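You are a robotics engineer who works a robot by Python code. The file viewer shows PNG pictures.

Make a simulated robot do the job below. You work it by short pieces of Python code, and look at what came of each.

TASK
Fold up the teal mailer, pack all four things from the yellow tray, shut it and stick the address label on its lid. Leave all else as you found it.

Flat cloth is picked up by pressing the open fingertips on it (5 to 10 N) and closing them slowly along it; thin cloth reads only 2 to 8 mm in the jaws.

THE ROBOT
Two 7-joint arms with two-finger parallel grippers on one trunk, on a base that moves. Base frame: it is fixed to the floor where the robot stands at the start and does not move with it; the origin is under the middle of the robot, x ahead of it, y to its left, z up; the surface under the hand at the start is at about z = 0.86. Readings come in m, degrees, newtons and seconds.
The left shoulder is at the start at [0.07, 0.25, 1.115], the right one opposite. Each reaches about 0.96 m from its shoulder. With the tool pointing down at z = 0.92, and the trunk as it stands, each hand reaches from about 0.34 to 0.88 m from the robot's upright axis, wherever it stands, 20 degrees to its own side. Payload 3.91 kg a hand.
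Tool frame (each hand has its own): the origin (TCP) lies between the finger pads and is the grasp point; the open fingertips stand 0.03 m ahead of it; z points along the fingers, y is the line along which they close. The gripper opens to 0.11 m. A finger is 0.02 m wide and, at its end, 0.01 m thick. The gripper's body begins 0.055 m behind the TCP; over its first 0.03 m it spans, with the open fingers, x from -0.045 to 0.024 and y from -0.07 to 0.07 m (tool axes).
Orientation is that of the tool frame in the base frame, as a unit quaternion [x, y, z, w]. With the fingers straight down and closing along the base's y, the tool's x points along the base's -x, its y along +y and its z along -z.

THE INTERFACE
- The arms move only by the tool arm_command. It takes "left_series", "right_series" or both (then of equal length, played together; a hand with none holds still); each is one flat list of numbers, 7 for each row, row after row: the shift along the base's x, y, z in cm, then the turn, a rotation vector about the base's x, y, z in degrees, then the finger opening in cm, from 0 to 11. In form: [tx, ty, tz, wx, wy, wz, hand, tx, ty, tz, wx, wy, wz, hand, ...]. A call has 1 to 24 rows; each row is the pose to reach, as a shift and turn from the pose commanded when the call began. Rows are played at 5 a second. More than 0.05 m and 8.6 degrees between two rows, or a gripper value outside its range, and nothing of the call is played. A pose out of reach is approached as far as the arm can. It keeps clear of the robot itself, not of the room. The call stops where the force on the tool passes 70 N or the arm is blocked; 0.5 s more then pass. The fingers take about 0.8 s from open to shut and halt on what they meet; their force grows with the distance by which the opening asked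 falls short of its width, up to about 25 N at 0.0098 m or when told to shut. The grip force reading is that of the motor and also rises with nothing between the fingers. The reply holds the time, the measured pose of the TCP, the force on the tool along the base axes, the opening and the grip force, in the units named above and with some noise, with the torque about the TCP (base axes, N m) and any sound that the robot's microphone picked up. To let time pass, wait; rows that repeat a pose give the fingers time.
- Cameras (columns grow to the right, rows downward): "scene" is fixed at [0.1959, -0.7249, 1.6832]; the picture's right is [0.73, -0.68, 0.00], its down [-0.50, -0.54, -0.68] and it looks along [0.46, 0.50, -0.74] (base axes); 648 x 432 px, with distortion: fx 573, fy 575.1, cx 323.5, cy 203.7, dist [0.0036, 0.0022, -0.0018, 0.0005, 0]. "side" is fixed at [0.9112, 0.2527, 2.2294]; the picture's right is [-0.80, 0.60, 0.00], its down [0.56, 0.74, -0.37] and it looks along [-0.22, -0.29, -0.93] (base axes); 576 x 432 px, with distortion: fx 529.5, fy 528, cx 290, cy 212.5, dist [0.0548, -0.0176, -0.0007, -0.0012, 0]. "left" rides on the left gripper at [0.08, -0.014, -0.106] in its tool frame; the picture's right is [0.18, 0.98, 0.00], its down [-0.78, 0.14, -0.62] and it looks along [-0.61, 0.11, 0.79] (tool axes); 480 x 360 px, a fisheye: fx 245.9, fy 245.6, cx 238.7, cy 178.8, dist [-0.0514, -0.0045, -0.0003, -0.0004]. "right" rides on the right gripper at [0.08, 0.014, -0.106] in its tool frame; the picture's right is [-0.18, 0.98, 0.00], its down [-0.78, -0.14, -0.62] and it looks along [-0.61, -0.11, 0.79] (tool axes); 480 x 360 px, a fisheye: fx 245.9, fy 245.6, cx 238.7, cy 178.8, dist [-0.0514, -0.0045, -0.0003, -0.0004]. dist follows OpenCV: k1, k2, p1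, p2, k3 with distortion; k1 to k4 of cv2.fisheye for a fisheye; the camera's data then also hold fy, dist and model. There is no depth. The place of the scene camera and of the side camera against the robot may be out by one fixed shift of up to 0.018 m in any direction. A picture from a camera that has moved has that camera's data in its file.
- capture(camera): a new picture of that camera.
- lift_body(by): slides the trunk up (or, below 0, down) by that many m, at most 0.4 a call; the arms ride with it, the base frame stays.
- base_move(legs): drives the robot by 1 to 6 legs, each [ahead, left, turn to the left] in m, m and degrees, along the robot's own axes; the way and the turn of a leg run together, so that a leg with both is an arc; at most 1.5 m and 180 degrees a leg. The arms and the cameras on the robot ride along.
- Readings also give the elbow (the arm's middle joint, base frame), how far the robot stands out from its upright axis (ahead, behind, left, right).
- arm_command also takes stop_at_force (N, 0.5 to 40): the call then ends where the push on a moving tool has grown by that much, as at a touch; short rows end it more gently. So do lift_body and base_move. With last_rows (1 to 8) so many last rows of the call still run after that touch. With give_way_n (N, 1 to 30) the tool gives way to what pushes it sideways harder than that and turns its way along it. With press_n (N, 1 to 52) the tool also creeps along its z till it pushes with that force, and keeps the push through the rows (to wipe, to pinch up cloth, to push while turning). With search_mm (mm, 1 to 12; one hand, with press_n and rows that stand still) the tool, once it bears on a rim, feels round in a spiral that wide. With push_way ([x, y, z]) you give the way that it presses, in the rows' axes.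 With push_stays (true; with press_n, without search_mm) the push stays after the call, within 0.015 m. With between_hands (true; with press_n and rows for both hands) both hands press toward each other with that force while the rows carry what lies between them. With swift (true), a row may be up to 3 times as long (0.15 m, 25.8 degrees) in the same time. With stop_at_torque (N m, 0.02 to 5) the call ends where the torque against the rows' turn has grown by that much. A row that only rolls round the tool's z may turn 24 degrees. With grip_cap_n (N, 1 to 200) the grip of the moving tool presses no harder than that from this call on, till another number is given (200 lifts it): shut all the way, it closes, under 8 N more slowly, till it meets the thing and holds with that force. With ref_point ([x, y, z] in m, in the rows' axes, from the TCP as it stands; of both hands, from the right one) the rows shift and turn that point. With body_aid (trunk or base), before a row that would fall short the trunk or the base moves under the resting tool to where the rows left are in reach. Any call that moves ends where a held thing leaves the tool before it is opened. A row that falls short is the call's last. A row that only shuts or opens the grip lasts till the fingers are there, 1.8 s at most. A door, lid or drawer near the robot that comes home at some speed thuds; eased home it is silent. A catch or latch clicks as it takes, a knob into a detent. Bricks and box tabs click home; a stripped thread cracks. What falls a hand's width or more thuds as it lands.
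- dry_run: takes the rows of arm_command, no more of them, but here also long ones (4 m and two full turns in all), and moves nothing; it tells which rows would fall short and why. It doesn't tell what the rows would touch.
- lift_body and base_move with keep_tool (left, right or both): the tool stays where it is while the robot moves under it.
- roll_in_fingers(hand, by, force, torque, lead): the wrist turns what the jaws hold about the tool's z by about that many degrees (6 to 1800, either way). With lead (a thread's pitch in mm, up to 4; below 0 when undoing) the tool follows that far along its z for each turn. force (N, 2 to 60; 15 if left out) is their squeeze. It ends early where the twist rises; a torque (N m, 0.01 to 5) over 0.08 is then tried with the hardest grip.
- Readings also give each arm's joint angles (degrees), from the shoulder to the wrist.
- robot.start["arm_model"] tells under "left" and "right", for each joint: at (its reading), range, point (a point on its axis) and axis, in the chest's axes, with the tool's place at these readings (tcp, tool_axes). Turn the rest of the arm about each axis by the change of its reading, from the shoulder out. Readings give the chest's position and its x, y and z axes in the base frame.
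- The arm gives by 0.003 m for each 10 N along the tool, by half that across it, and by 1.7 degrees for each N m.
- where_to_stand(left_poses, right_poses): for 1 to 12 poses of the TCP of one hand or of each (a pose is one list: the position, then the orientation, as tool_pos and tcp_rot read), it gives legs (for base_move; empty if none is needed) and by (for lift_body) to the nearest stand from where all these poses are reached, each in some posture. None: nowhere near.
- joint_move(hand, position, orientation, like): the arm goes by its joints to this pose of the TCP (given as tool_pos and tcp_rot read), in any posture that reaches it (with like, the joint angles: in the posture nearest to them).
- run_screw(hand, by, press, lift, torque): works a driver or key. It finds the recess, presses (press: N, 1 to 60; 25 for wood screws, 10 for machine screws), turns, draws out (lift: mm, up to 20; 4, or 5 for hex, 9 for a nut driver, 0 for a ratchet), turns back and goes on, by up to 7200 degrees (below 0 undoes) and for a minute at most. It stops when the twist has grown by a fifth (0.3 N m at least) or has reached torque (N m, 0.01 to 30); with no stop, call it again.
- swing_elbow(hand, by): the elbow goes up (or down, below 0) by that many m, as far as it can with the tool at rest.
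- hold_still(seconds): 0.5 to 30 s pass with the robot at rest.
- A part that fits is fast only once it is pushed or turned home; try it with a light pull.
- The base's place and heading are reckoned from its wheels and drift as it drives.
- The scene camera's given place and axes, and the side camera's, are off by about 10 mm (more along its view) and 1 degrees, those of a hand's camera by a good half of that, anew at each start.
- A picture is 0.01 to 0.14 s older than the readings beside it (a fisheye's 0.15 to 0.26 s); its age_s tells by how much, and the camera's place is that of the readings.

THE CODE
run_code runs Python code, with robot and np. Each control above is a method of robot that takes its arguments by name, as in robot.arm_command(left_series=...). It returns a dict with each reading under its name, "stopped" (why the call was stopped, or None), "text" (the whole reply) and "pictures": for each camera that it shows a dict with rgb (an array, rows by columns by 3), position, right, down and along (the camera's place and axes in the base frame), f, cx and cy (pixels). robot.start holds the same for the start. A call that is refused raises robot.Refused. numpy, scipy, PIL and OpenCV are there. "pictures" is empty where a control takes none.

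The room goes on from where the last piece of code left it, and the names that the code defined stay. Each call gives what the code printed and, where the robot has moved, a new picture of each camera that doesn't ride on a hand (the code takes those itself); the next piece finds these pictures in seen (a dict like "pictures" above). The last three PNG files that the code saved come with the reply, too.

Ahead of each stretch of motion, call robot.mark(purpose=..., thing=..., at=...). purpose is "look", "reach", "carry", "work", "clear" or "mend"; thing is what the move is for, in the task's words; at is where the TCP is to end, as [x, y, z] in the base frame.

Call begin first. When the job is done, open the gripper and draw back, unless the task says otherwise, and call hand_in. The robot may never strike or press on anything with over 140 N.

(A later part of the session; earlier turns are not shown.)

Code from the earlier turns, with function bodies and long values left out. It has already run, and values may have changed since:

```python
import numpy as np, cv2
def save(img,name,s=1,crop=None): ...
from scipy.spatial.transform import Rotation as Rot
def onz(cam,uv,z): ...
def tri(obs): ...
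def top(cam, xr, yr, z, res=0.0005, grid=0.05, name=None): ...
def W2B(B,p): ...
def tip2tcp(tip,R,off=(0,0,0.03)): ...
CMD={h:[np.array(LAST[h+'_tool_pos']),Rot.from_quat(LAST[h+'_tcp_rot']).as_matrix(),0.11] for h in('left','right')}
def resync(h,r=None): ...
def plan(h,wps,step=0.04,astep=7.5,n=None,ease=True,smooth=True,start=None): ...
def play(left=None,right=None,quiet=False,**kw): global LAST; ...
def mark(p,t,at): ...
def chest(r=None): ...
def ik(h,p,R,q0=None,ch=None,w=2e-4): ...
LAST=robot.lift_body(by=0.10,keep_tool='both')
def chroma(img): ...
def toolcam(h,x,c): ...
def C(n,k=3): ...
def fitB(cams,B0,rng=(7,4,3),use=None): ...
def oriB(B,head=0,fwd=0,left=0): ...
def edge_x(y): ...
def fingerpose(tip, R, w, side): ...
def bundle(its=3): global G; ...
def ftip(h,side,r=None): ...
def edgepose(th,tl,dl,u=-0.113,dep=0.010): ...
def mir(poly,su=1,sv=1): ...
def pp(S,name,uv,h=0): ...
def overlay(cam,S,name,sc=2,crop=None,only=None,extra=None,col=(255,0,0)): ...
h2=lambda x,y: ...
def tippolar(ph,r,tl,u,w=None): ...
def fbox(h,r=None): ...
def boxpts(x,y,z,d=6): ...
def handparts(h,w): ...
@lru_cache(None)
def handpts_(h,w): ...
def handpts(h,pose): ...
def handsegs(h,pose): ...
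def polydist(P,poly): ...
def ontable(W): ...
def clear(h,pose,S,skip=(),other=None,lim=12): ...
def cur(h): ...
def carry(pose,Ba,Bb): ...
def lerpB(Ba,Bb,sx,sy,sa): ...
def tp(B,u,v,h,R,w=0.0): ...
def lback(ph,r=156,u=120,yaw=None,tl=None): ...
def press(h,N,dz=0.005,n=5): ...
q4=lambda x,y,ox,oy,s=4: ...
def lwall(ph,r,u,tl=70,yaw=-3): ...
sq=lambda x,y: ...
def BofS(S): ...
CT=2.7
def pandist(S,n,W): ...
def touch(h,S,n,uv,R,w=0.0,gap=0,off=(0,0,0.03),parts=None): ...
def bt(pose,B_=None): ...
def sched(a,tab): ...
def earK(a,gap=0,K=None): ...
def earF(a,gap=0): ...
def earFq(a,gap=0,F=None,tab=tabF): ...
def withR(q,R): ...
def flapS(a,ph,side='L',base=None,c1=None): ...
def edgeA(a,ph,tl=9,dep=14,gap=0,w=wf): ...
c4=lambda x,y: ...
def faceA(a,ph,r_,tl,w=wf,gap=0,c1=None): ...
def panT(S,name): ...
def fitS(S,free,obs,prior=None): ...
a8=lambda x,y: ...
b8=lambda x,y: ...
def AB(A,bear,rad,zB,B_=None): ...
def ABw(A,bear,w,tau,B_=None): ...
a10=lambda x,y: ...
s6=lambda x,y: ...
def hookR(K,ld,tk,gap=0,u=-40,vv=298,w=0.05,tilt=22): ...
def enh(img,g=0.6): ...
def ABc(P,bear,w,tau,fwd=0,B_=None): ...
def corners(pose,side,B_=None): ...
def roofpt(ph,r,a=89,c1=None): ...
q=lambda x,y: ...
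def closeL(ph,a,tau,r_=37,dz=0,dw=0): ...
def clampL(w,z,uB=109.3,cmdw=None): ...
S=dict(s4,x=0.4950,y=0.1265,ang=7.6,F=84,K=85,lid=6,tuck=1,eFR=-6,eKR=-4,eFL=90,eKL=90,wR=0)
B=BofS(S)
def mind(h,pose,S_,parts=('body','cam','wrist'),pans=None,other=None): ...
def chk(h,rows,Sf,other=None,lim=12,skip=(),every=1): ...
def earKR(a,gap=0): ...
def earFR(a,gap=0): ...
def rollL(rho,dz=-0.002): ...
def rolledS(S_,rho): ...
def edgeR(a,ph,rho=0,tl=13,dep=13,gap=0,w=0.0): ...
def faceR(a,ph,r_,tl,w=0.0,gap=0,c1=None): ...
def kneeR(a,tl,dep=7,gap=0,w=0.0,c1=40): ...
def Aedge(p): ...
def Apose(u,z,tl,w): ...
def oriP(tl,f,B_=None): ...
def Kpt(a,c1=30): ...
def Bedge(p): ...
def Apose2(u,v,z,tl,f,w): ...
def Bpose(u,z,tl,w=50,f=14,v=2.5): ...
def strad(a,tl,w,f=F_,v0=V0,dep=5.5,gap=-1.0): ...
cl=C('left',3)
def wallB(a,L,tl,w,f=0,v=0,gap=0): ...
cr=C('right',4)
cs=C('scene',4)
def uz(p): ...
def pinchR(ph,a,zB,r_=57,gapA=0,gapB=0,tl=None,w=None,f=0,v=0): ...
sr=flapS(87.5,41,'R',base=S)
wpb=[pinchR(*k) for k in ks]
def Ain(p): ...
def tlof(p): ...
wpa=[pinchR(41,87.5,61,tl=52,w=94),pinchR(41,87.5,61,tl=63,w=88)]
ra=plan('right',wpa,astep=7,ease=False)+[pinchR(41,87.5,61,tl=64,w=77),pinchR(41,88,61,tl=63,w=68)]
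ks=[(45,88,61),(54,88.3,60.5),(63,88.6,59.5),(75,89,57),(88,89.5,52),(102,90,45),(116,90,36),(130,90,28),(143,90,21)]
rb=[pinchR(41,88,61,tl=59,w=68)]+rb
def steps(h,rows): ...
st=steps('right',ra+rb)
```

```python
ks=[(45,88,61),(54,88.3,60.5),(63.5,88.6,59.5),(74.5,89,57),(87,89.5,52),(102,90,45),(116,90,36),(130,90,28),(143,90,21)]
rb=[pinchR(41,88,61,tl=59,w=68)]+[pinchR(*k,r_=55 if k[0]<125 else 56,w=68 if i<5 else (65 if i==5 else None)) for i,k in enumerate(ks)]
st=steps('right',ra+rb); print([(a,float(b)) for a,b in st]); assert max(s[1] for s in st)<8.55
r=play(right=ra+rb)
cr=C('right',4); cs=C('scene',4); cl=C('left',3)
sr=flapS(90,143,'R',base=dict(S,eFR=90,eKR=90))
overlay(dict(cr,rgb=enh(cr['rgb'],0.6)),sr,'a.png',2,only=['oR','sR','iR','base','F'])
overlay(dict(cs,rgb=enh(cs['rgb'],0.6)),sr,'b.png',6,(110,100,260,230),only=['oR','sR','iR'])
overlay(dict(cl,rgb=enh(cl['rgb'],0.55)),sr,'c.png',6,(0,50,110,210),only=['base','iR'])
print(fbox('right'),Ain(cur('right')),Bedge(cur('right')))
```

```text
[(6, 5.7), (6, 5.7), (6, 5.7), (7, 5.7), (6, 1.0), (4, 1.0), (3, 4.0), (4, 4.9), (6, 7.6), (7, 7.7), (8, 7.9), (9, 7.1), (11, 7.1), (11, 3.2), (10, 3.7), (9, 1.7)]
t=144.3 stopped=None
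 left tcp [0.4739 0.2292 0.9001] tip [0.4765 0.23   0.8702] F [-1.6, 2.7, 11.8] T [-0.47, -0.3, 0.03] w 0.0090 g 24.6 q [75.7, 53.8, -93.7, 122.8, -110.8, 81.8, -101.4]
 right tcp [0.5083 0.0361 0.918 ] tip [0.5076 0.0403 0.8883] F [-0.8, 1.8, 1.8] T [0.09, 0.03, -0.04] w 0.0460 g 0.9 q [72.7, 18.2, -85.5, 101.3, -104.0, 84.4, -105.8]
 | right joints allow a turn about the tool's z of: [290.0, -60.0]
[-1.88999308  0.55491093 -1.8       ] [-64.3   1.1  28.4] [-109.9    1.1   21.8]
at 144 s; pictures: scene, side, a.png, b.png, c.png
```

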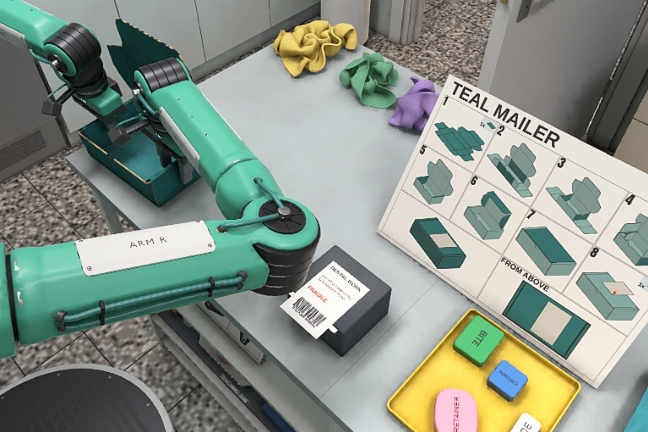

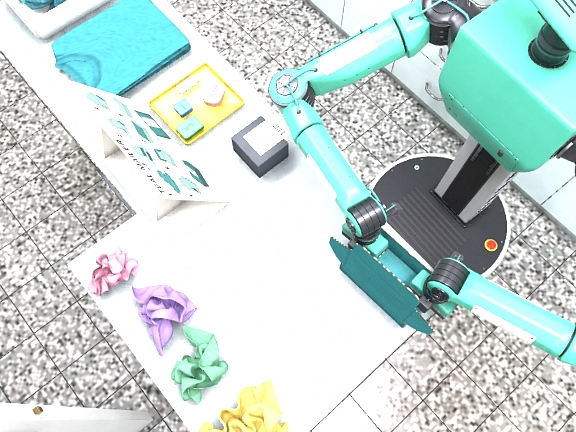

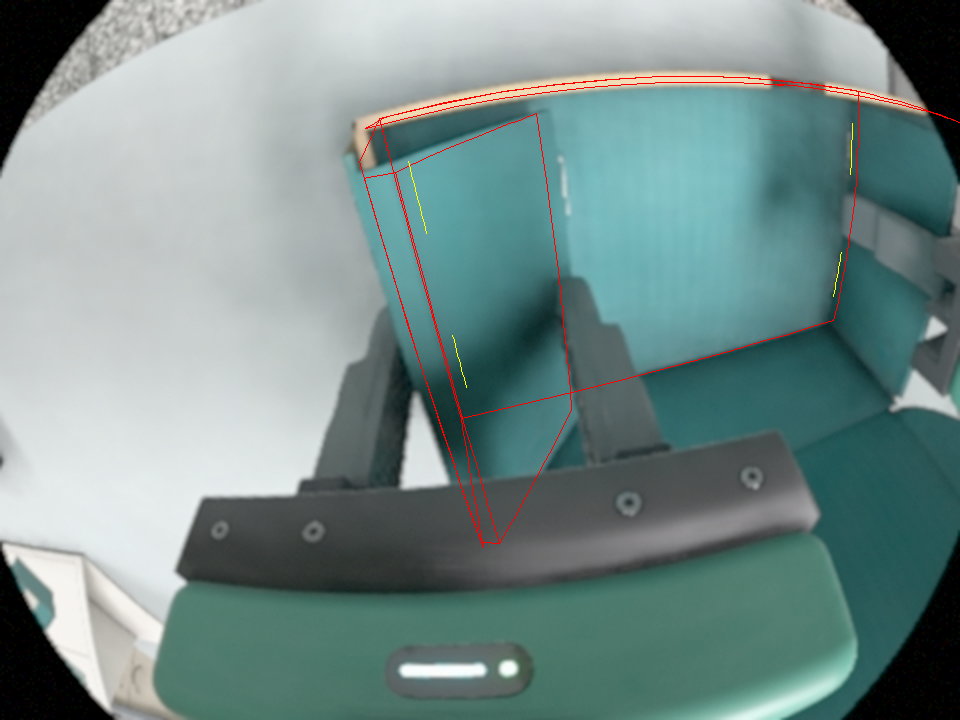

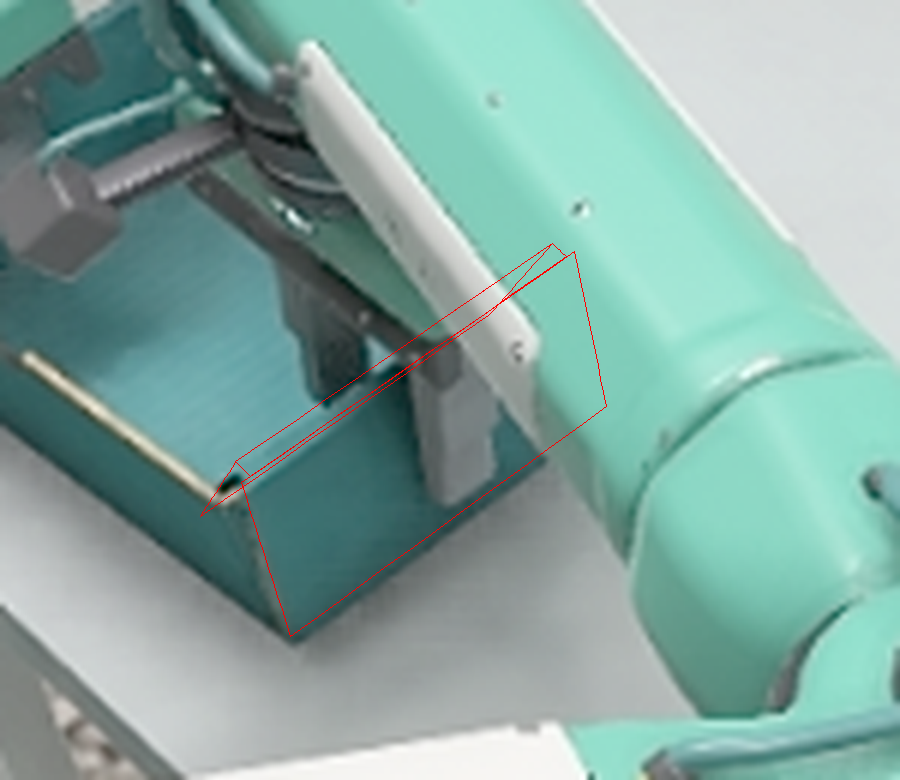

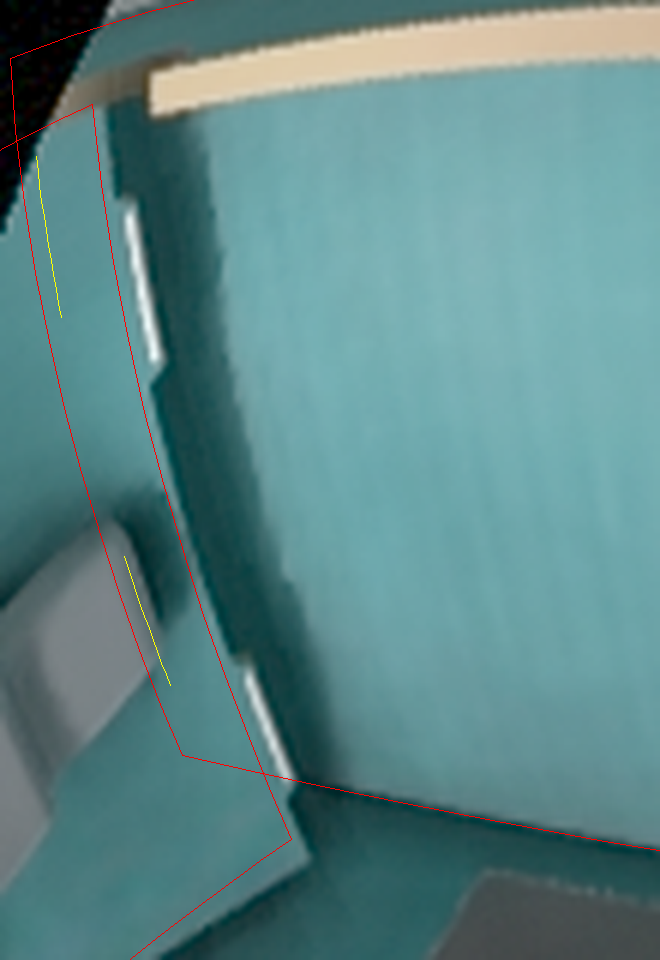

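```python
def clampR(z,uc=-104.9):
    return Bpose(uc,z,0,0,0,0)
Rr=[Bpose(-110.6,15,4,37,0,0),Bpose(-110.6,11.5,1.5,31,0,0),Bpose(-110.6,11.5,0,25,0,0),Bpose(-110.6,12,0,18,0,0),Bpose(-110.6,12,0,11.5,0,0),clampR(12),clampR(11.5)]
mark('work','right inner wall of the teal mailer',clampR(7)[0])
r=play(right=Rr,left=[rollL(-0.7,-0.005),rollL(0,-0.004)]); 
print(fbox('right'),Ain(cur('right')),Bedge(cur('right')))
if cur('right')[2]<0.0105:
    r=play(right=[clampR(6),clampR(1),clampR(-3.5),clampR(-3.5)])
cr=C('right',4); cs=C('scene',4); cl=C('left',5)
sr=flapS(90,180,'R',base=dict(S,eFR=90,eKR=90))
save(enh(cr['rgb'],0.5),'a.png',7,(170,20,310,150))
save(enh(cl['rgb'],0.55),'c.png',6,(0,50,110,210))
print(fbox('right'),Ain(cur('right')),Bedge(cur('right')))
```

```text
!! off left [-0.0011  0.      0.0039] 0.4
t=146.1 stopped=None
 left tcp [0.4736 0.2293 0.9001] tip [0.4762 0.2298 0.8702] F [-0.1, 2.5, 7.9] T [0.07, -0.19, 0.06] w 0.0089 g 25.0 q [75.5, 54.2, -93.5, 123.0, -110.8, 81.2, -101.4]
 right tcp [0.5099 0.0218 0.9069] tip [0.5098 0.0217 0.8769] F [2.3, -2.3, 5.4] T [-0.05, -0.03, 0.09] w 0.0089 g 25.4 q [74.5, 16.4, -88.8, 99.8, -105.1, 89.4, -104.2]
 | left joints allow a turn about the tool's z of: [70.0, -280.0]
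 | right joints allow a turn about the tool's z of: [290.0, -70.0]
[ 2.58398544 -1.97560604 -5.4       ] [-101.4    0.8   13.7] [-110.3    0.8   13.7]
!! off right [ 0.0012 -0.      0.0123] 0.3
t=147.0 stopped=None
 left tcp [0.4735 0.2294 0.9001] tip [0.4761 0.2299 0.8702] F [2.7, 0.9, 7.3] T [-0.07, 0.28, -0.01] w 0.0089 g 25.9 q [75.4, 54.1, -93.5, 122.6, -110.8, 81.1, -101.7]
 right tcp [0.5101 0.0225 0.902 ] tip [0.5102 0.0224 0.872 ] F [-3.2, -3.7, 31.6] T [-0.16, -0.02, 0.04] w 0.0097 g 25.1 q [74.2, 16.2, -89.2, 99.3, -105.7, 89.0, -104.5]
 | right joints allow a turn about the tool's z of: [290.0, -70.0]
 | heard: click, click
[  3.24427705   3.66123837 -31.6       ] [-100.4    1.3    8.8] [-110.1    1.3    8.8]
at 147 s; pictures: scene, side, a.png, c.png
```

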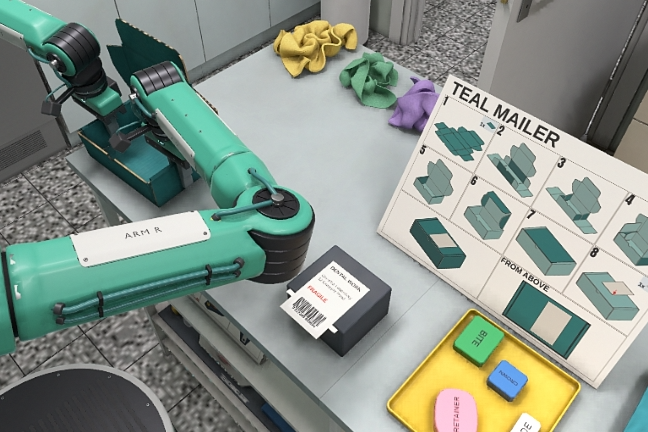

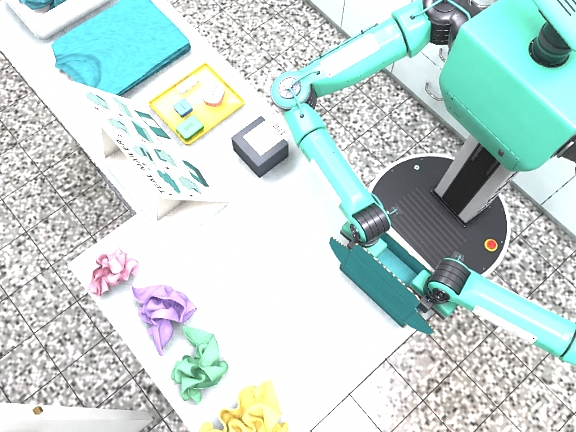

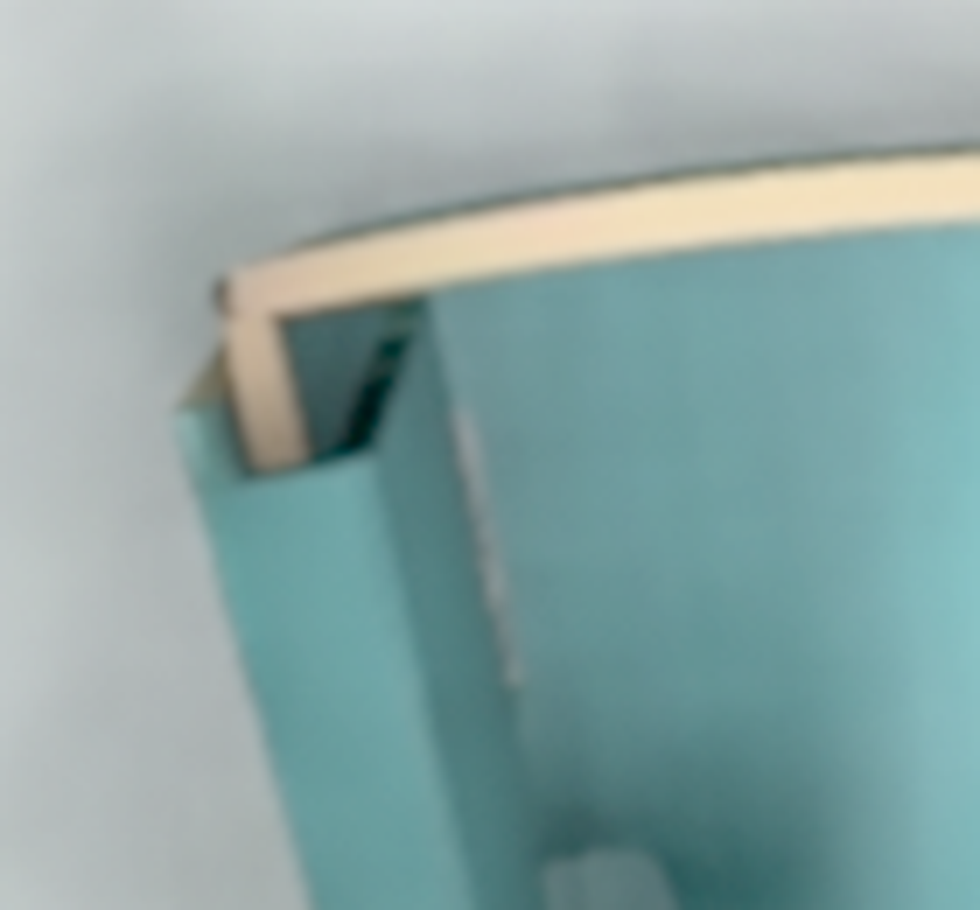

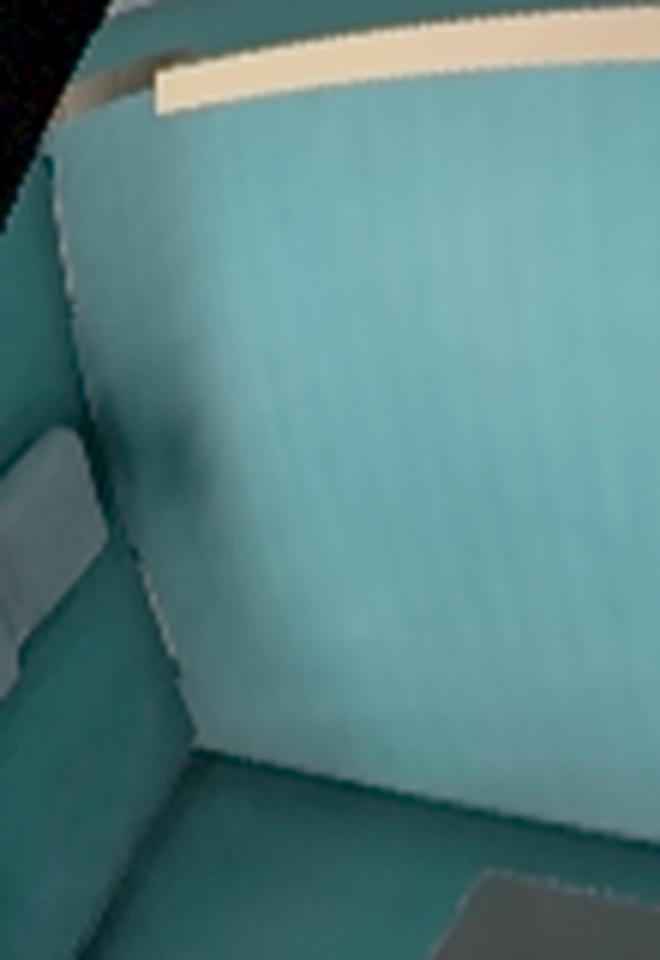

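```python
S.update(oR=90,sR=90,iR=90,oL=90,sL=90,iL=90,eFR=90,eKR=90,eFL=90,eKL=90,wL=2,wR=0)
def lidS(S_,elev,wing=None,tuck=None):
    s=dict(S_,lid=180-S_['K']-elev)
    if wing is not None: s['wL']=s['wR']=wing
    if tuck is not None: s['tuck']=tuck
    return s
def wingpose(h,s,d=30,sl=90,psi=6,w=0.0,back=0):
    sg=1 if h=='left' else -1; n='wL' if sg>0 else 'wR'
    T=panT(s,n)[:3,:3]; ev=T[:,0]; ed=T[:,1]*sg; c,sn=np.cos(np.radians(psi)),np.sin(np.radians(psi))
    z=-ev*c-ed*sn; x=-ed*c+ev*sn; R=np.c_[x,np.cross(z,x),z]
    tip=pp(s,n,(sg*(96.6+d),134.6+sl),h=-1.35)[0]-z*back/1000
    return (tip2tcp(tip,R),R,w)
def tuckpose(h,s,d=25,bite=11,w=0.0,psi=0,flip=1,out=0):
    sg=1 if h=='left' else -1
    T=panT(s,'tuck')[:3,:3]; ed=T[:,0]; eu=T[:,1]*sg; c,sn=np.cos(np.radians(psi)),np.sin(np.radians(psi))
    z=-eu*c+ed*sn; x=(-ed*c-eu*sn)*flip; R=np.c_[x,np.cross(z,x),z]
    tip=pp(s,'tuck',(sg*(91-bite),263.2+d),h=-1.35)[0]-z*out/1000
    return (tip2tcp(tip,R),R,w)
SH={'left':np.array([0.07,0.25,1.21]),'right':np.array([0.07,-0.25,1.21])}
for bx,by in((0.54,0.0),(0.58,0.0),(0.62,0.0)):
    St=dict(S,x=bx,y=by,ang=0); print('box',bx,by)
    for h in('left','right'):
        qq=np.array(LAST[h+'_joint angles']); qq[6]=-10
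        if h=='right': qq=np.array([80,20,-85,100,-90,80,-10.])
        for el,wg in((89,0),(89,48),(89,96),(60,96),(30,96)):
            s=lidS(St,el,wg); p=wingpose(h,s); qq,e,ea,pts=ik(h,p[0],p[1],qq)
            print('  ',h,el,wg,p[0].round(3),qq.round(0).astype(int).tolist(),round(e,4),'wrist',pts[5].round(2),round(np.linalg.norm(pts[5]-SH[h]),2),clear(h,p,s,skip=('wL','wR'),other=wingpose('right' if h=='left' else 'left',s),lim=12) if bx==0.58 else '')
```

```text
box 0.54 0.0
   left 89 0 [0.61  0.13  1.051] [87, 34, -82, 95, -90, 91, -29] 0.0 wrist [0.61 0.15 1.24] 0.55 
   left 89 48 [0.585 0.12  1.051] [86, 35, -82, 102, -95, 91, 25] 0.0 wrist [0.57 0.13 1.24] 0.51 
   left 89 96 [0.576 0.094 1.051] [86, 30, -82, 103, -98, 96, 78] 0.0 wrist [0.55 0.09 1.24] 0.51 
   left 60 96 [0.522 0.094 1.019] [81, 35, -88, 127, -133, 94, 96] 0.0 wrist [0.41 0.09 1.17] 0.38 
   left 30 96 [0.491 0.094 0.963] [103, 14, -138, 133, -164, 97, 146] 0.0 wrist [0.32 0.09 1.04] 0.34 
   right 89 0 [ 0.61  -0.13   1.051] [88, 35, -84, 95, -89, 90, -30] 0.0 wrist [ 0.61 -0.15  1.24] 0.55 
   right 89 48 [ 0.585 -0.12   1.051] [88, 35, -84, 103, -94, 90, 25] 0.0 wrist [ 0.57 -0.13  1.24] 0.51 
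   right 89 96 [ 0.576 -0.094  1.051] [88, 31, -84, 103, -97, 94, 78] 0.0 wrist [ 0.55 -0.09  1.24] 0.51 
   right 60 96 [ 0.522 -0.094  1.019] [83, 35, -90, 127, -133, 92, 97] 0.0 wrist [ 0.41 -0.09  1.17] 0.38 
   right 30 96 [ 0.491 -0.094  0.963] [104, 13, -139, 134, -164, 97, 147] 0.0 wrist [ 0.32 -0.09  1.04] 0.34 
box 0.58 0.0
   left 89 0 [0.65  0.13  1.051] [87, 31, -82, 86, -90, 91, -35] 0.0 wrist [0.65 0.15 1.24] 0.59 []
   left 89 48 [0.625 0.12  1.051] [86, 32, -81, 94, -95, 91, 20] 0.0 wrist [0.61 0.13 1.24] 0.55 []
   left 89 96 [0.616 0.094 1.051] [86, 28, -81, 95, -99, 95, 72] 0.0 wrist [0.59 0.09 1.24] 0.55 ['body/tuck 7']
   left 60 96 [0.562 0.094 1.019] [80, 34, -86, 121, -133, 90, 91] 0.0 wrist [0.45 0.09 1.17] 0.41 ['body/tuck 7']
   left 30 96 [0.531 0.094 0.963] [105, 15, -139, 128, -164, 90, 144] 0.0 wrist [0.36 0.09 1.04] 0.37 ['tip+/sL 10', 'tip+/iL 11', 'tip-/oL 10', 'tip-/sL 6', 'tip-/iL 9', 'body/tuck 7']
   right 89 0 [ 0.65  -0.13   1.051] [88, 31, -84, 87, -89, 90, -35] 0.0 wrist [ 0.65 -0.15  1.24] 0.59 []
   right 89 48 [ 0.625 -0.12   1.051] [88, 33, -84, 95, -94, 89, 20] 0.0 wrist [ 0.61 -0.13  1.24] 0.55 []
   right 89 96 [ 0.616 -0.094  1.051] [88, 29, -84, 95, -98, 93, 72] 0.0 wrist [ 0.59 -0.09  1.24] 0.55 ['body/tuck 7']
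   right 60 96 [ 0.562 -0.094  1.019] [83, 35, -89, 121, -132, 89, 92] 0.0 wrist [ 0.45 -0.09  1.17] 0.41 ['body/tuck 7']
   right 30 96 [ 0.531 -0.094  0.963] [105, 15, -139, 128, -164, 90, 145] 0.0 wrist [ 0.36 -0.09  1.04] 0.37 ['tip+/oR 10', 'tip+/sR 6', 'tip+/iR 9', 'tip-/sR 10', 'tip-/iR 11', 'body/tuck 7']
box 0.62 0.0
   left 89 0 [0.69  0.13  1.051] [87, 27, -81, 77, -91, 92, -40] 0.0 wrist [0.69 0.15 1.24] 0.63 
   left 89 48 [0.665 0.12  1.051] [86, 29, -81, 86, -96, 91, 14] 0.0 wrist [0.65 0.13 1.24] 0.59 
   left 89 96 [0.656 0.094 1.051] [86, 25, -81, 87, -100, 95, 66] 0.0 wrist [0.63 0.09 1.24] 0.58 
   left 60 96 [0.602 0.094 1.019] [80, 33, -85, 114, -133, 88, 86] 0.0 wrist [0.49 0.09 1.17] 0.45 
   left 30 96 [0.571 0.094 0.963] [105, 16, -138, 123, -164, 84, 142] 0.0 wrist [0.4  0.09 1.04] 0.4 
   right 89 0 [ 0.69  -0.13   1.051] [89, 28, -84, 77, -89, 90, -41] 0.0 wrist [ 0.69 -0.15  1.24] 0.63 
   right 89 48 [ 0.665 -0.12   1.051] [88, 29, -84, 86, -94, 89, 14] 0.0 wrist [ 0.65 -0.13  1.24] 0.59 
   right 89 96 [ 0.656 -0.094  1.051] [89, 26, -84, 87, -98, 92, 67] 0.0 wrist [ 0.63 -0.09  1.24] 0.58 
   right 60 96 [ 0.602 -0.094  1.019] [83, 34, -88, 114, -132, 85, 88] 0.0 wrist [ 0.49 -0.09  1.17] 0.45 
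   right 30 96 [ 0.571 -0.094  0.963] [106, 16, -139, 123, -164, 83, 143] 0.0 wrist [ 0.4  -0.09  1.04] 0.4
at 147 s; pictures: none, as the robot has not moved
```

```python
c0,C0=chest(); print(c0)
for bx,dz in((0.58,-0.1),(0.58,-0.2),(0.62,-0.1),(0.62,-0.15)):
    St=dict(S,x=bx,y=0,ang=0); ch=(c0+[0,0,dz],C0); print('box',bx,dz)
    h='left'; qq=np.array([75,30,-82,95,-90,90,-30.])
    for el,wg in((89,0),(89,96),(60,96),(45,96),(33,96)):
        s=lidS(St,el,wg); p=wingpose(h,s,psi=8); qq,e,ea,pts=ik(h,p[0],p[1],qq,ch)
        print('  ',el,wg,qq.round(0).astype(int).tolist(),round(e,4),'elbow',pts[3].round(2),'wrist',pts[5].round(2))
    for flip in (1,-1):
        qq=np.array([60,50,-80,100,-90,40,0.])
        for el,tk in((38,0),(38,50),(36,98),(16,98)):
            s=lidS(St,el,90,tk); p=tuckpose(h,s,flip=flip); qq,e,ea,pts=ik(h,p[0],p[1],qq,ch)
            print('   tuck',flip,el,tk,p[0].round(3),qq.round(0).astype(int).tolist(),round(e,4),'elbow',pts[3].round(2),clear(h,p,s,skip=('tuck',),lim=10) if (bx,dz)==(0.58,-0.1) else '')
```

```text
[ 1.5000e-03 -2.0000e-04  1.2126e+00]
box 0.58 -0.1
   89 0 [92, 30, -74, 84, -86, 100, -35] 0.0 elbow [0.42 0.43 1.13] wrist [0.65 0.16 1.24]
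   89 96 [93, 27, -76, 94, -95, 103, 72] 0.0 elbow [0.43 0.41 1.14] wrist [0.58 0.09 1.24]
   60 96 [89, 34, -79, 121, -124, 97, 89] 0.0 elbow [0.41 0.46 1.11] wrist [0.44 0.09 1.17]
   45 96 [85, 34, -86, 130, -145, 97, 97] 0.0 elbow [0.41 0.46 1.09] wrist [0.39 0.09 1.11]
   33 96 [85, 34, -97, 134, -164, 99, 104] 0.0 elbow [0.41 0.46 1.08] wrist [0.36 0.09 1.05]
   tuck 1 38 0 [0.531 0.11  1.027] [57, 55, -61, 110, -26, 41, 49] 0.0 elbow [0.28 0.57 0.99] []
   tuck 1 38 50 [0.525 0.11  1.007] [45, 51, -49, 111, -36, 44, 5] 0.0 elbow [0.26 0.55 0.94] []
   tuck 1 36 98 [0.534 0.11  0.986] [37, 45, -39, 108, -46, 50, -40] 0.0 elbow [0.26 0.53 0.89] ['tip-/wL 2', 'fin-/wL 3']
   tuck 1 16 98 [0.522 0.11  0.942] [29, 43, -35, 108, -50, 53, -63] 0.0 elbow [0.23 0.51 0.86] ['tip+/F 4', 'tip+/eFL 5', 'tip+/oL 6', 'tip+/sL 0', 'tip+/iL 1', 'fin+/F 4', 'fin+/eFL 4', 'fin+/oL 1', 'fin+/sL 0', 'fin+/iL 1', 'tip-/eFL 4', 'tip-/wL 2', 'tip-/oL 6', 'tip-/sL 0', 'tip-/iL 1', 'fin-/eFL 1', 'fin-/wL 3', 'fin-/oL 0', 'fin-/sL 0', 'fin-/iL 1']
   tuck -1 38 0 [0.531 0.11  1.027] [33, 37, -25, 110, -58, 58, -106] 0.0 elbow [0.26 0.49 0.85] []
   tuck -1 38 50 [0.525 0.11  1.007] [28, 31, -18, 111, -64, 64, -155] 0.0 elbow [0.25 0.45 0.82] []
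   tuck -1 36 98 [0.534 0.11  0.986] [25, 16, -6, 118, -90, 80, -172] 0.0339 elbow [0.25 0.36 0.77] ['tip+/wL 2', 'fin+/wL 3']
   tuck -1 16 98 [0.522 0.11  0.942] [84, 55, -108, 108, -164, -40, -116] 0.0 elbow [0.31 0.57 1.08] ['tip+/eFL 4', 'tip+/wL 2', 'tip+/oL 6', 'tip+/sL 0', 'tip+/iL 1', 'fin+/eFL 1', 'fin+/wL 3', 'fin+/oL 0', 'fin+/sL 0', 'fin+/iL 1', 'tip-/F 4', 'tip-/eFL 5', 'tip-/oL 6', 'tip-/sL 0', 'tip-/iL 1', 'fin-/F 4', 'fin-/eFL 4', 'fin-/oL 1', 'fin-/sL 0', 'fin-/iL 1', 'cam/table -22']
box 0.58 -0.2
   89 0 [100, 26, -72, 77, -81, 107, -36] 0.0 elbow [0.43 0.41 1.09] wrist [0.65 0.16 1.24]
   89 96 [104, 25, -77, 87, -86, 107, 69] 0.0 elbow [0.43 0.4  1.11] wrist [0.58 0.09 1.24]
   60 96 [102, 33, -78, 117, -111, 98, 86] 0.0 elbow [0.41 0.45 1.09] wrist [0.44 0.09 1.17]
   45 96 [99, 34, -83, 128, -129, 98, 95] 0.0 elbow [0.4  0.46 1.07] wrist [0.39 0.09 1.11]
   33 96 [97, 34, -90, 135, -148, 100, 101] 0.0 elbow [0.41 0.46 1.05] wrist [0.36 0.09 1.05]
   tuck 1 38 0 [0.531 0.11  1.027] [69, 56, -61, 112, -26, 40, 62] 0.0 elbow [0.3  0.57 0.93] 
   tuck 1 38 50 [0.525 0.11  1.007] [57, 52, -49, 113, -36, 43, 18] 0.0 elbow [0.29 0.56 0.88] 
   tuck 1 36 98 [0.534 0.11  0.986] [48, 47, -38, 111, -46, 49, -27] 0.0 elbow [0.29 0.53 0.83] 
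   tuck 1 16 98 [0.522 0.11  0.942] [39, 45, -34, 112, -50, 51, -50] 0.0 elbow [0.27 0.52 0.8 ] 
   tuck -1 38 0 [0.531 0.11  1.027] [45, 38, -25, 112, -58, 58, -93] 0.0 elbow [0.31 0.49 0.8 ] 
   tuck -1 38 50 [0.525 0.11  1.007] [39, 32, -18, 113, -64, 63, -141] 0.0 elbow [0.3  0.46 0.76] 
   tuck -1 36 98 [0.534 0.11  0.986] [36, 1, 7, 115, -90, 97, -172] 0.0192 elbow [0.32 0.26 0.7 ] 
   tuck -1 16 98 [0.522 0.11  0.942] [96, 58, -109, 112, -164, -38, -105] 0.0 elbow [0.3  0.58 1.03] 
box 0.62 -0.1
   89 0 [93, 26, -75, 74, -87, 99, -41] 0.0 elbow [0.43 0.41 1.14] wrist [0.69 0.16 1.24]
   89 96 [93, 24, -76, 85, -97, 102, 66] 0.0 elbow [0.44 0.4  1.14] wrist [0.62 0.09 1.24]
   60 96 [88, 33, -79, 115, -125, 94, 84] 0.0 elbow [0.42 0.45 1.1 ] wrist [0.48 0.09 1.17]
   45 96 [84, 34, -85, 124, -146, 93, 92] 0.0 elbow [0.41 0.46 1.08] wrist [0.43 0.09 1.11]
   33 96 [84, 35, -95, 128, -164, 93, 101] 0.0 elbow [0.41 0.46 1.07] wrist [0.4  0.09 1.05]
   tuck 1 38 0 [0.571 0.11  1.027] [58, 51, -60, 103, -27, 45, 50] 0.0 elbow [0.3  0.55 0.98] 
   tuck 1 38 50 [0.565 0.11  1.007] [48, 47, -49, 103, -37, 48, 5] 0.0 elbow [0.29 0.53 0.93] 
   tuck 1 36 98 [0.574 0.11  0.986] [41, 41, -39, 100, -46, 54, -41] 0.0 elbow [0.28 0.5  0.89] 
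   tuck 1 16 98 [0.562 0.11  0.942] [34, 39, -35, 100, -50, 57, -63] 0.0 elbow [0.26 0.49 0.86] 
   tuck -1 38 0 [0.571 0.11  1.027] [38, 35, -27, 103, -57, 61, -108] 0.0 elbow [0.29 0.47 0.86] 
   tuck -1 38 50 [0.565 0.11  1.007] [33, 29, -20, 103, -64, 66, -157] 0.0 elbow [0.27 0.44 0.83] 
   tuck -1 36 98 [0.574 0.11  0.986] [29, 21, -11, 113, -90, 73, -172] 0.0355 elbow [0.27 0.39 0.79] 
   tuck -1 16 98 [0.562 0.11  0.942] [84, 52, -108, 100, -164, -44, -114] 0.0 elbow [0.33 0.55 1.08] 
box 0.62 -0.15
   89 0 [97, 24, -74, 71, -85, 103, -41] 0.0 elbow [0.44 0.4  1.11] wrist [0.69 0.16 1.24]
   89 96 [98, 23, -76, 82, -93, 104, 65] 0.0 elbow [0.44 0.39 1.12] wrist [0.62 0.09 1.24]
   60 96 [94, 32, -78, 113, -119, 95, 83] 0.0 elbow [0.42 0.45 1.09] wrist [0.48 0.09 1.17]
   45 96 [90, 34, -83, 124, -139, 94, 91] 0.0 elbow [0.41 0.46 1.07] wrist [0.43 0.09 1.11]
   33 96 [87, 35, -90, 129, -157, 95, 97] 0.0 elbow [0.41 0.46 1.05] wrist [0.4  0.09 1.05]
   tuck 1 38 0 [0.571 0.11  1.027] [64, 51, -60, 104, -27, 44, 55] 0.0 elbow [0.31 0.55 0.95] 
   tuck 1 38 50 [0.565 0.11  1.007] [53, 48, -49, 105, -37, 48, 11] 0.0 elbow [0.3  0.54 0.91] 
   tuck 1 36 98 [0.574 0.11  0.986] [45, 42, -39, 102, -46, 53, -35] 0.0 elbow [0.3  0.51 0.86] 
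   tuck 1 16 98 [0.562 0.11  0.942] [38, 40, -35, 103, -50, 55, -57] 0.0 elbow [0.27 0.5  0.83] 
   tuck -1 38 0 [0.571 0.11  1.027] [43, 35, -27, 104, -57, 60, -102] 0.0 elbow [0.31 0.47 0.83] 
   tuck -1 38 50 [0.565 0.11  1.007] [37, 30, -20, 105, -64, 66, -151] 0.0 elbow [0.3  0.44 0.8 ] 
   tuck -1 36 98 [0.574 0.11  0.986] [33, 11, -2, 111, -90, 86, -172] 0.0302 elbow [0.3  0.32 0.75] 
   tuck -1 16 98 [0.562 0.11  0.942] [90, 53, -108, 103, -164, -43, -109] 0.0 elbow [0.32 0.56 1.06]
at 147 s; pictures: none, as the robot has not moved
```

```python
cs=C('scene',8); cd=C('side',8)
save(cs['rgb'],'a.png',4.5,(380,295,600,432)); save(cd['rgb'],'b.png',8,(140,55,255,150))
top(cs,(0.44,0.78),(-0.80,-0.28),0.885,name='c.png',res=0.00055)
```

```text
at 147 s; pictures: a.png, b.png, c.png
```

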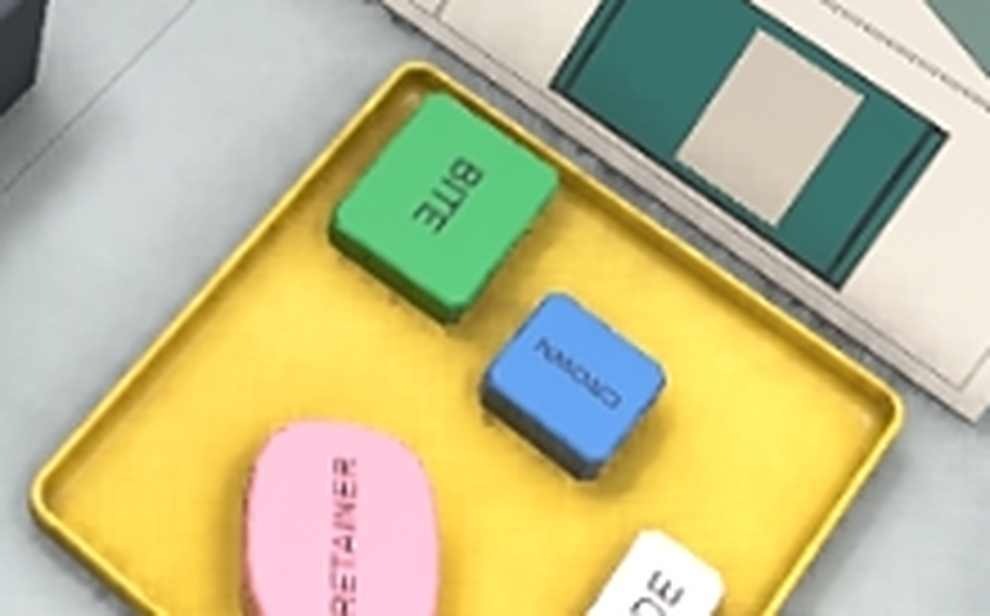

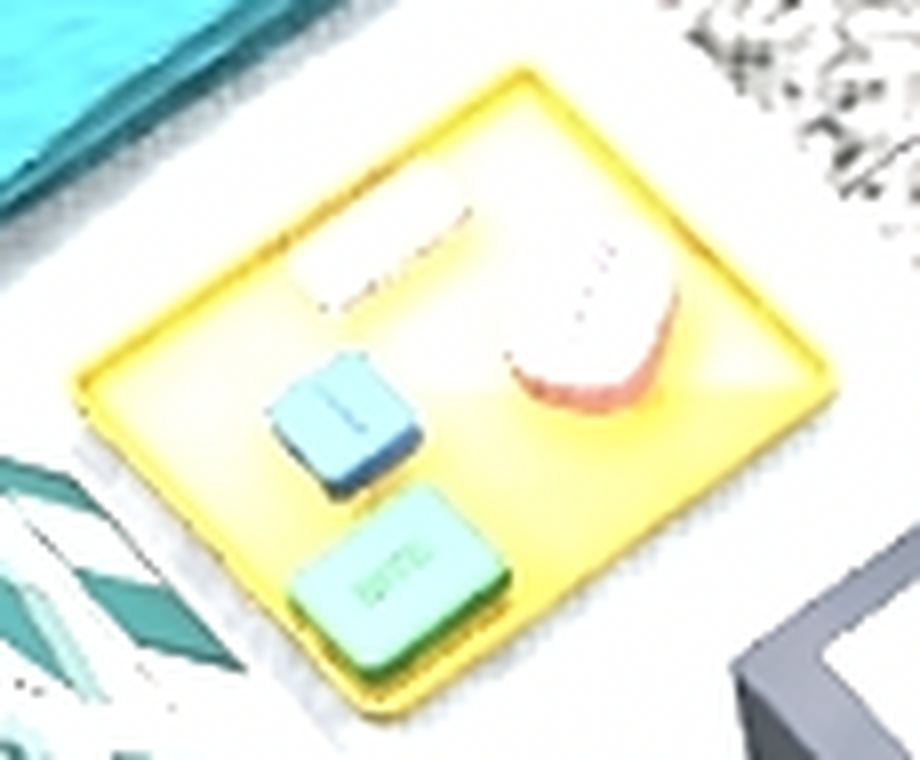

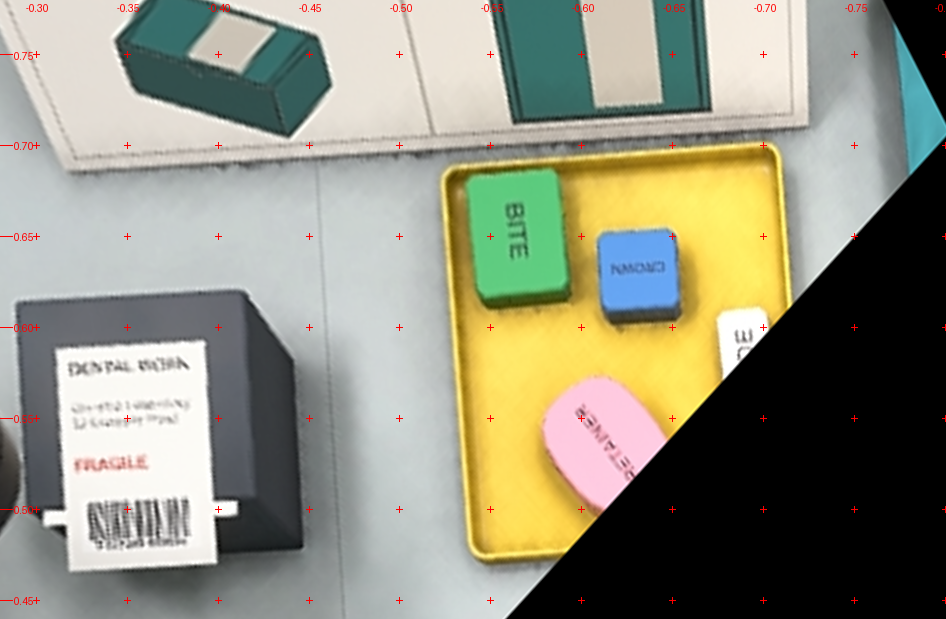

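```python
qs=lambda x,y:q4(x,y,380,295,4.5); qd=lambda x,y:q4(x,y,140,55,8)
F3={'bite':[((435,88),(372,672)),((565,178),(285,585)),((455,308),(425,478)),((328,215),(515,565))],
'crown':[((558,290),(340,485)),((672,378),(265,412)),((588,468),(355,348)),((478,378),(425,418))],
'white':[((650,527),(330,310)),((728,585),(285,255))],
'tray':[((412,58),(382,725)),((908,405),(68,382)),((25,497),(842,380))]}
for k,v in F3.items():
    for a,b in v:
        p,res=tri([(cs,qs(*a)),(cd,qd(*b))]); print(k,p.round(4),np.round(res,4))
save(cs['rgb'],'a.png',3,(330,50,648,400)); save(cd['rgb'],'b.png',4.5,(70,70,300,230))
```

```text
bite [ 0.6853 -0.5341  0.8797] [0.001 0.001]
bite [ 0.6905 -0.5845  0.8776] [0.0017 0.0017]
bite [ 0.6251 -0.5895  0.8789] [0.0003 0.0003]
bite [ 0.62   -0.5399  0.8794] [0.0009 0.0009]
crown [ 0.6528 -0.607   0.8797] [0.0026 0.0026]
crown [ 0.6566 -0.6501  0.8774] [0.0018 0.0018]
crown [ 0.6139 -0.651   0.8776] [0.0006 0.0006]
crown [ 0.6109 -0.6096  0.8799] [0.0001 0.0001]
white [ 0.6126 -0.6738  0.8748] [0.001 0.001]
white [ 0.6132 -0.7006  0.8788] [0.0005 0.0005]
tray [ 0.6934 -0.5189  0.8719] [0.0016 0.0016]
tray [ 0.7064 -0.706   0.8744] [0.0018 0.0018]
tray [ 0.4779 -0.5363  0.8719] [0.0004 0.0004]
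at 147 s; pictures: a.png, b.png
```

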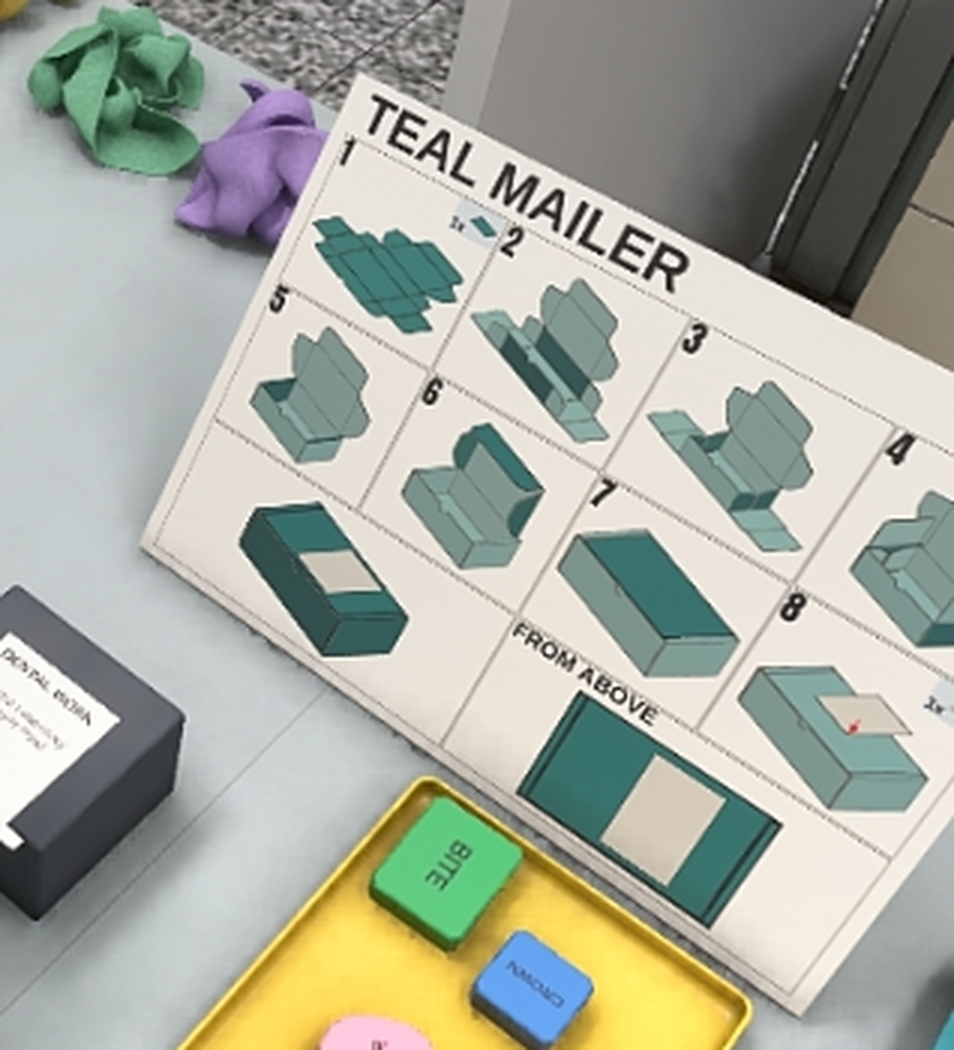

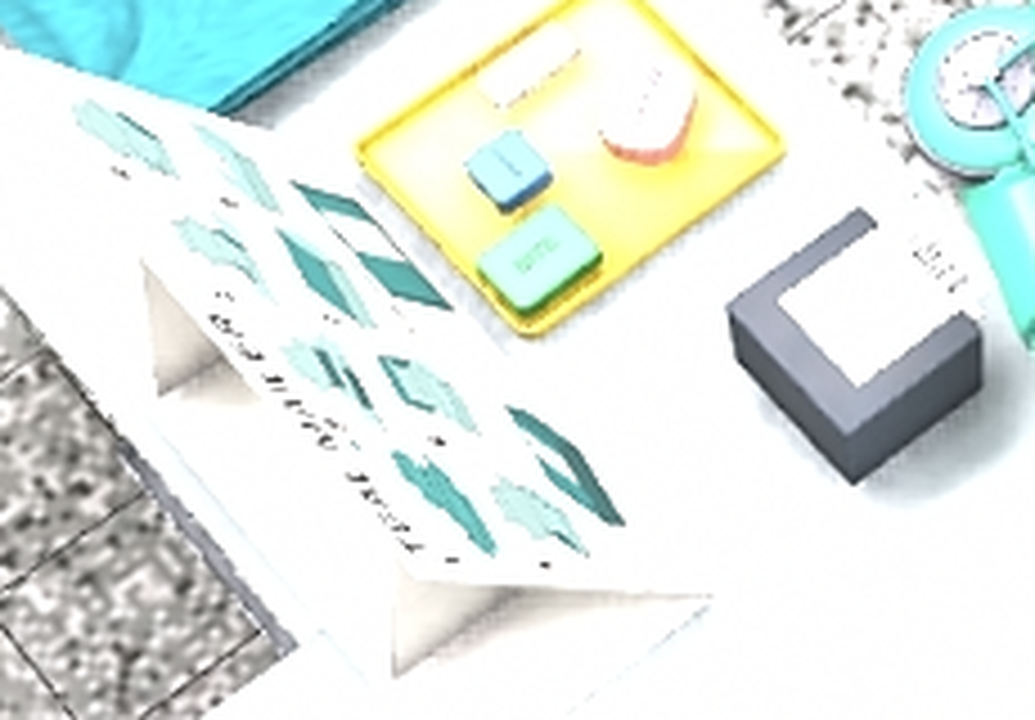

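```python
qs2=lambda x,y:q4(x,y,330,50,3); qd2=lambda x,y:q4(x,y,70,70,4.5)
G={'board TL':((358,72),(412,578)),'board BL':((142,548),(715,597)),'pic5 botright':((302,462),(565,520)),'above TL':((583,691),(412,262)),'above BL':((518,794),(452,308)),'above BR':((710,926),(368,212)),'above TR':((782,823),(292,183)),
'disp FL top':((17,585),(853,430)),'disp FR top':((185,715),(727,308))}
for k,(a,b) in G.items():
    p,res=tri([(cs,qs2(*a)),(cd,qd2(*b))]); print(k,p.round(4),np.round(res,4))
print('board BR',onz(cs,qs2(800,1018),0.8615),'BL',onz(cs,qs2(142,548),0.8615))
for nm,pts in {'white':[(330,310),(285,255),(478,205),(430,152)],'tray':[(525,62)]}.items(): print(nm,[onz(cd,qd(*p),0.877)[0].round(4).tolist() for p in pts])
top(cs,(0.46,0.72),(-0.74,-0.50),0.885,name='a.png',res=0.0003,grid=0.02); top(cd,(0.46,0.72),(-0.74,-0.50),0.885,name='b.png',res=0.0003,grid=0.02)
```

```text
board TL [ 0.8509 -0.2961  1.1241] [0.0022 0.0022]
board BL [ 0.6997 -0.3063  0.8618] [0.0011 0.0011]
pic5 botright [ 0.7551 -0.3661  0.9461] [0.0027 0.0027]
above TL [ 0.7346 -0.5615  0.9541] [0.0039 0.0039]
above BL [ 0.7188 -0.5626  0.877 ] [0.0012 0.0012]
above BR [ 0.7264 -0.666   0.8691] [0.0058 0.0058]
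above TR [ 0.7593 -0.6661  0.9322] [0.0023 0.0023]
disp FL top [ 0.5845 -0.316   0.9359] [0.0023 0.0023]
disp FR top [ 0.5945 -0.4311  0.9309] [0.0011 0.0011]
board BR [[ 0.72647003 -0.72524907  0.8615    ]] BL [[ 0.70074996 -0.30681713  0.8615    ]]
white [[0.6124, -0.6713, 0.877], [0.6125, -0.7014, 0.877], [0.5431, -0.6769, 0.877], [0.5442, -0.7073, 0.877]]
tray [[0.4929, -0.7196, 0.877]]
at 147 s; pictures: a.png, b.png
```

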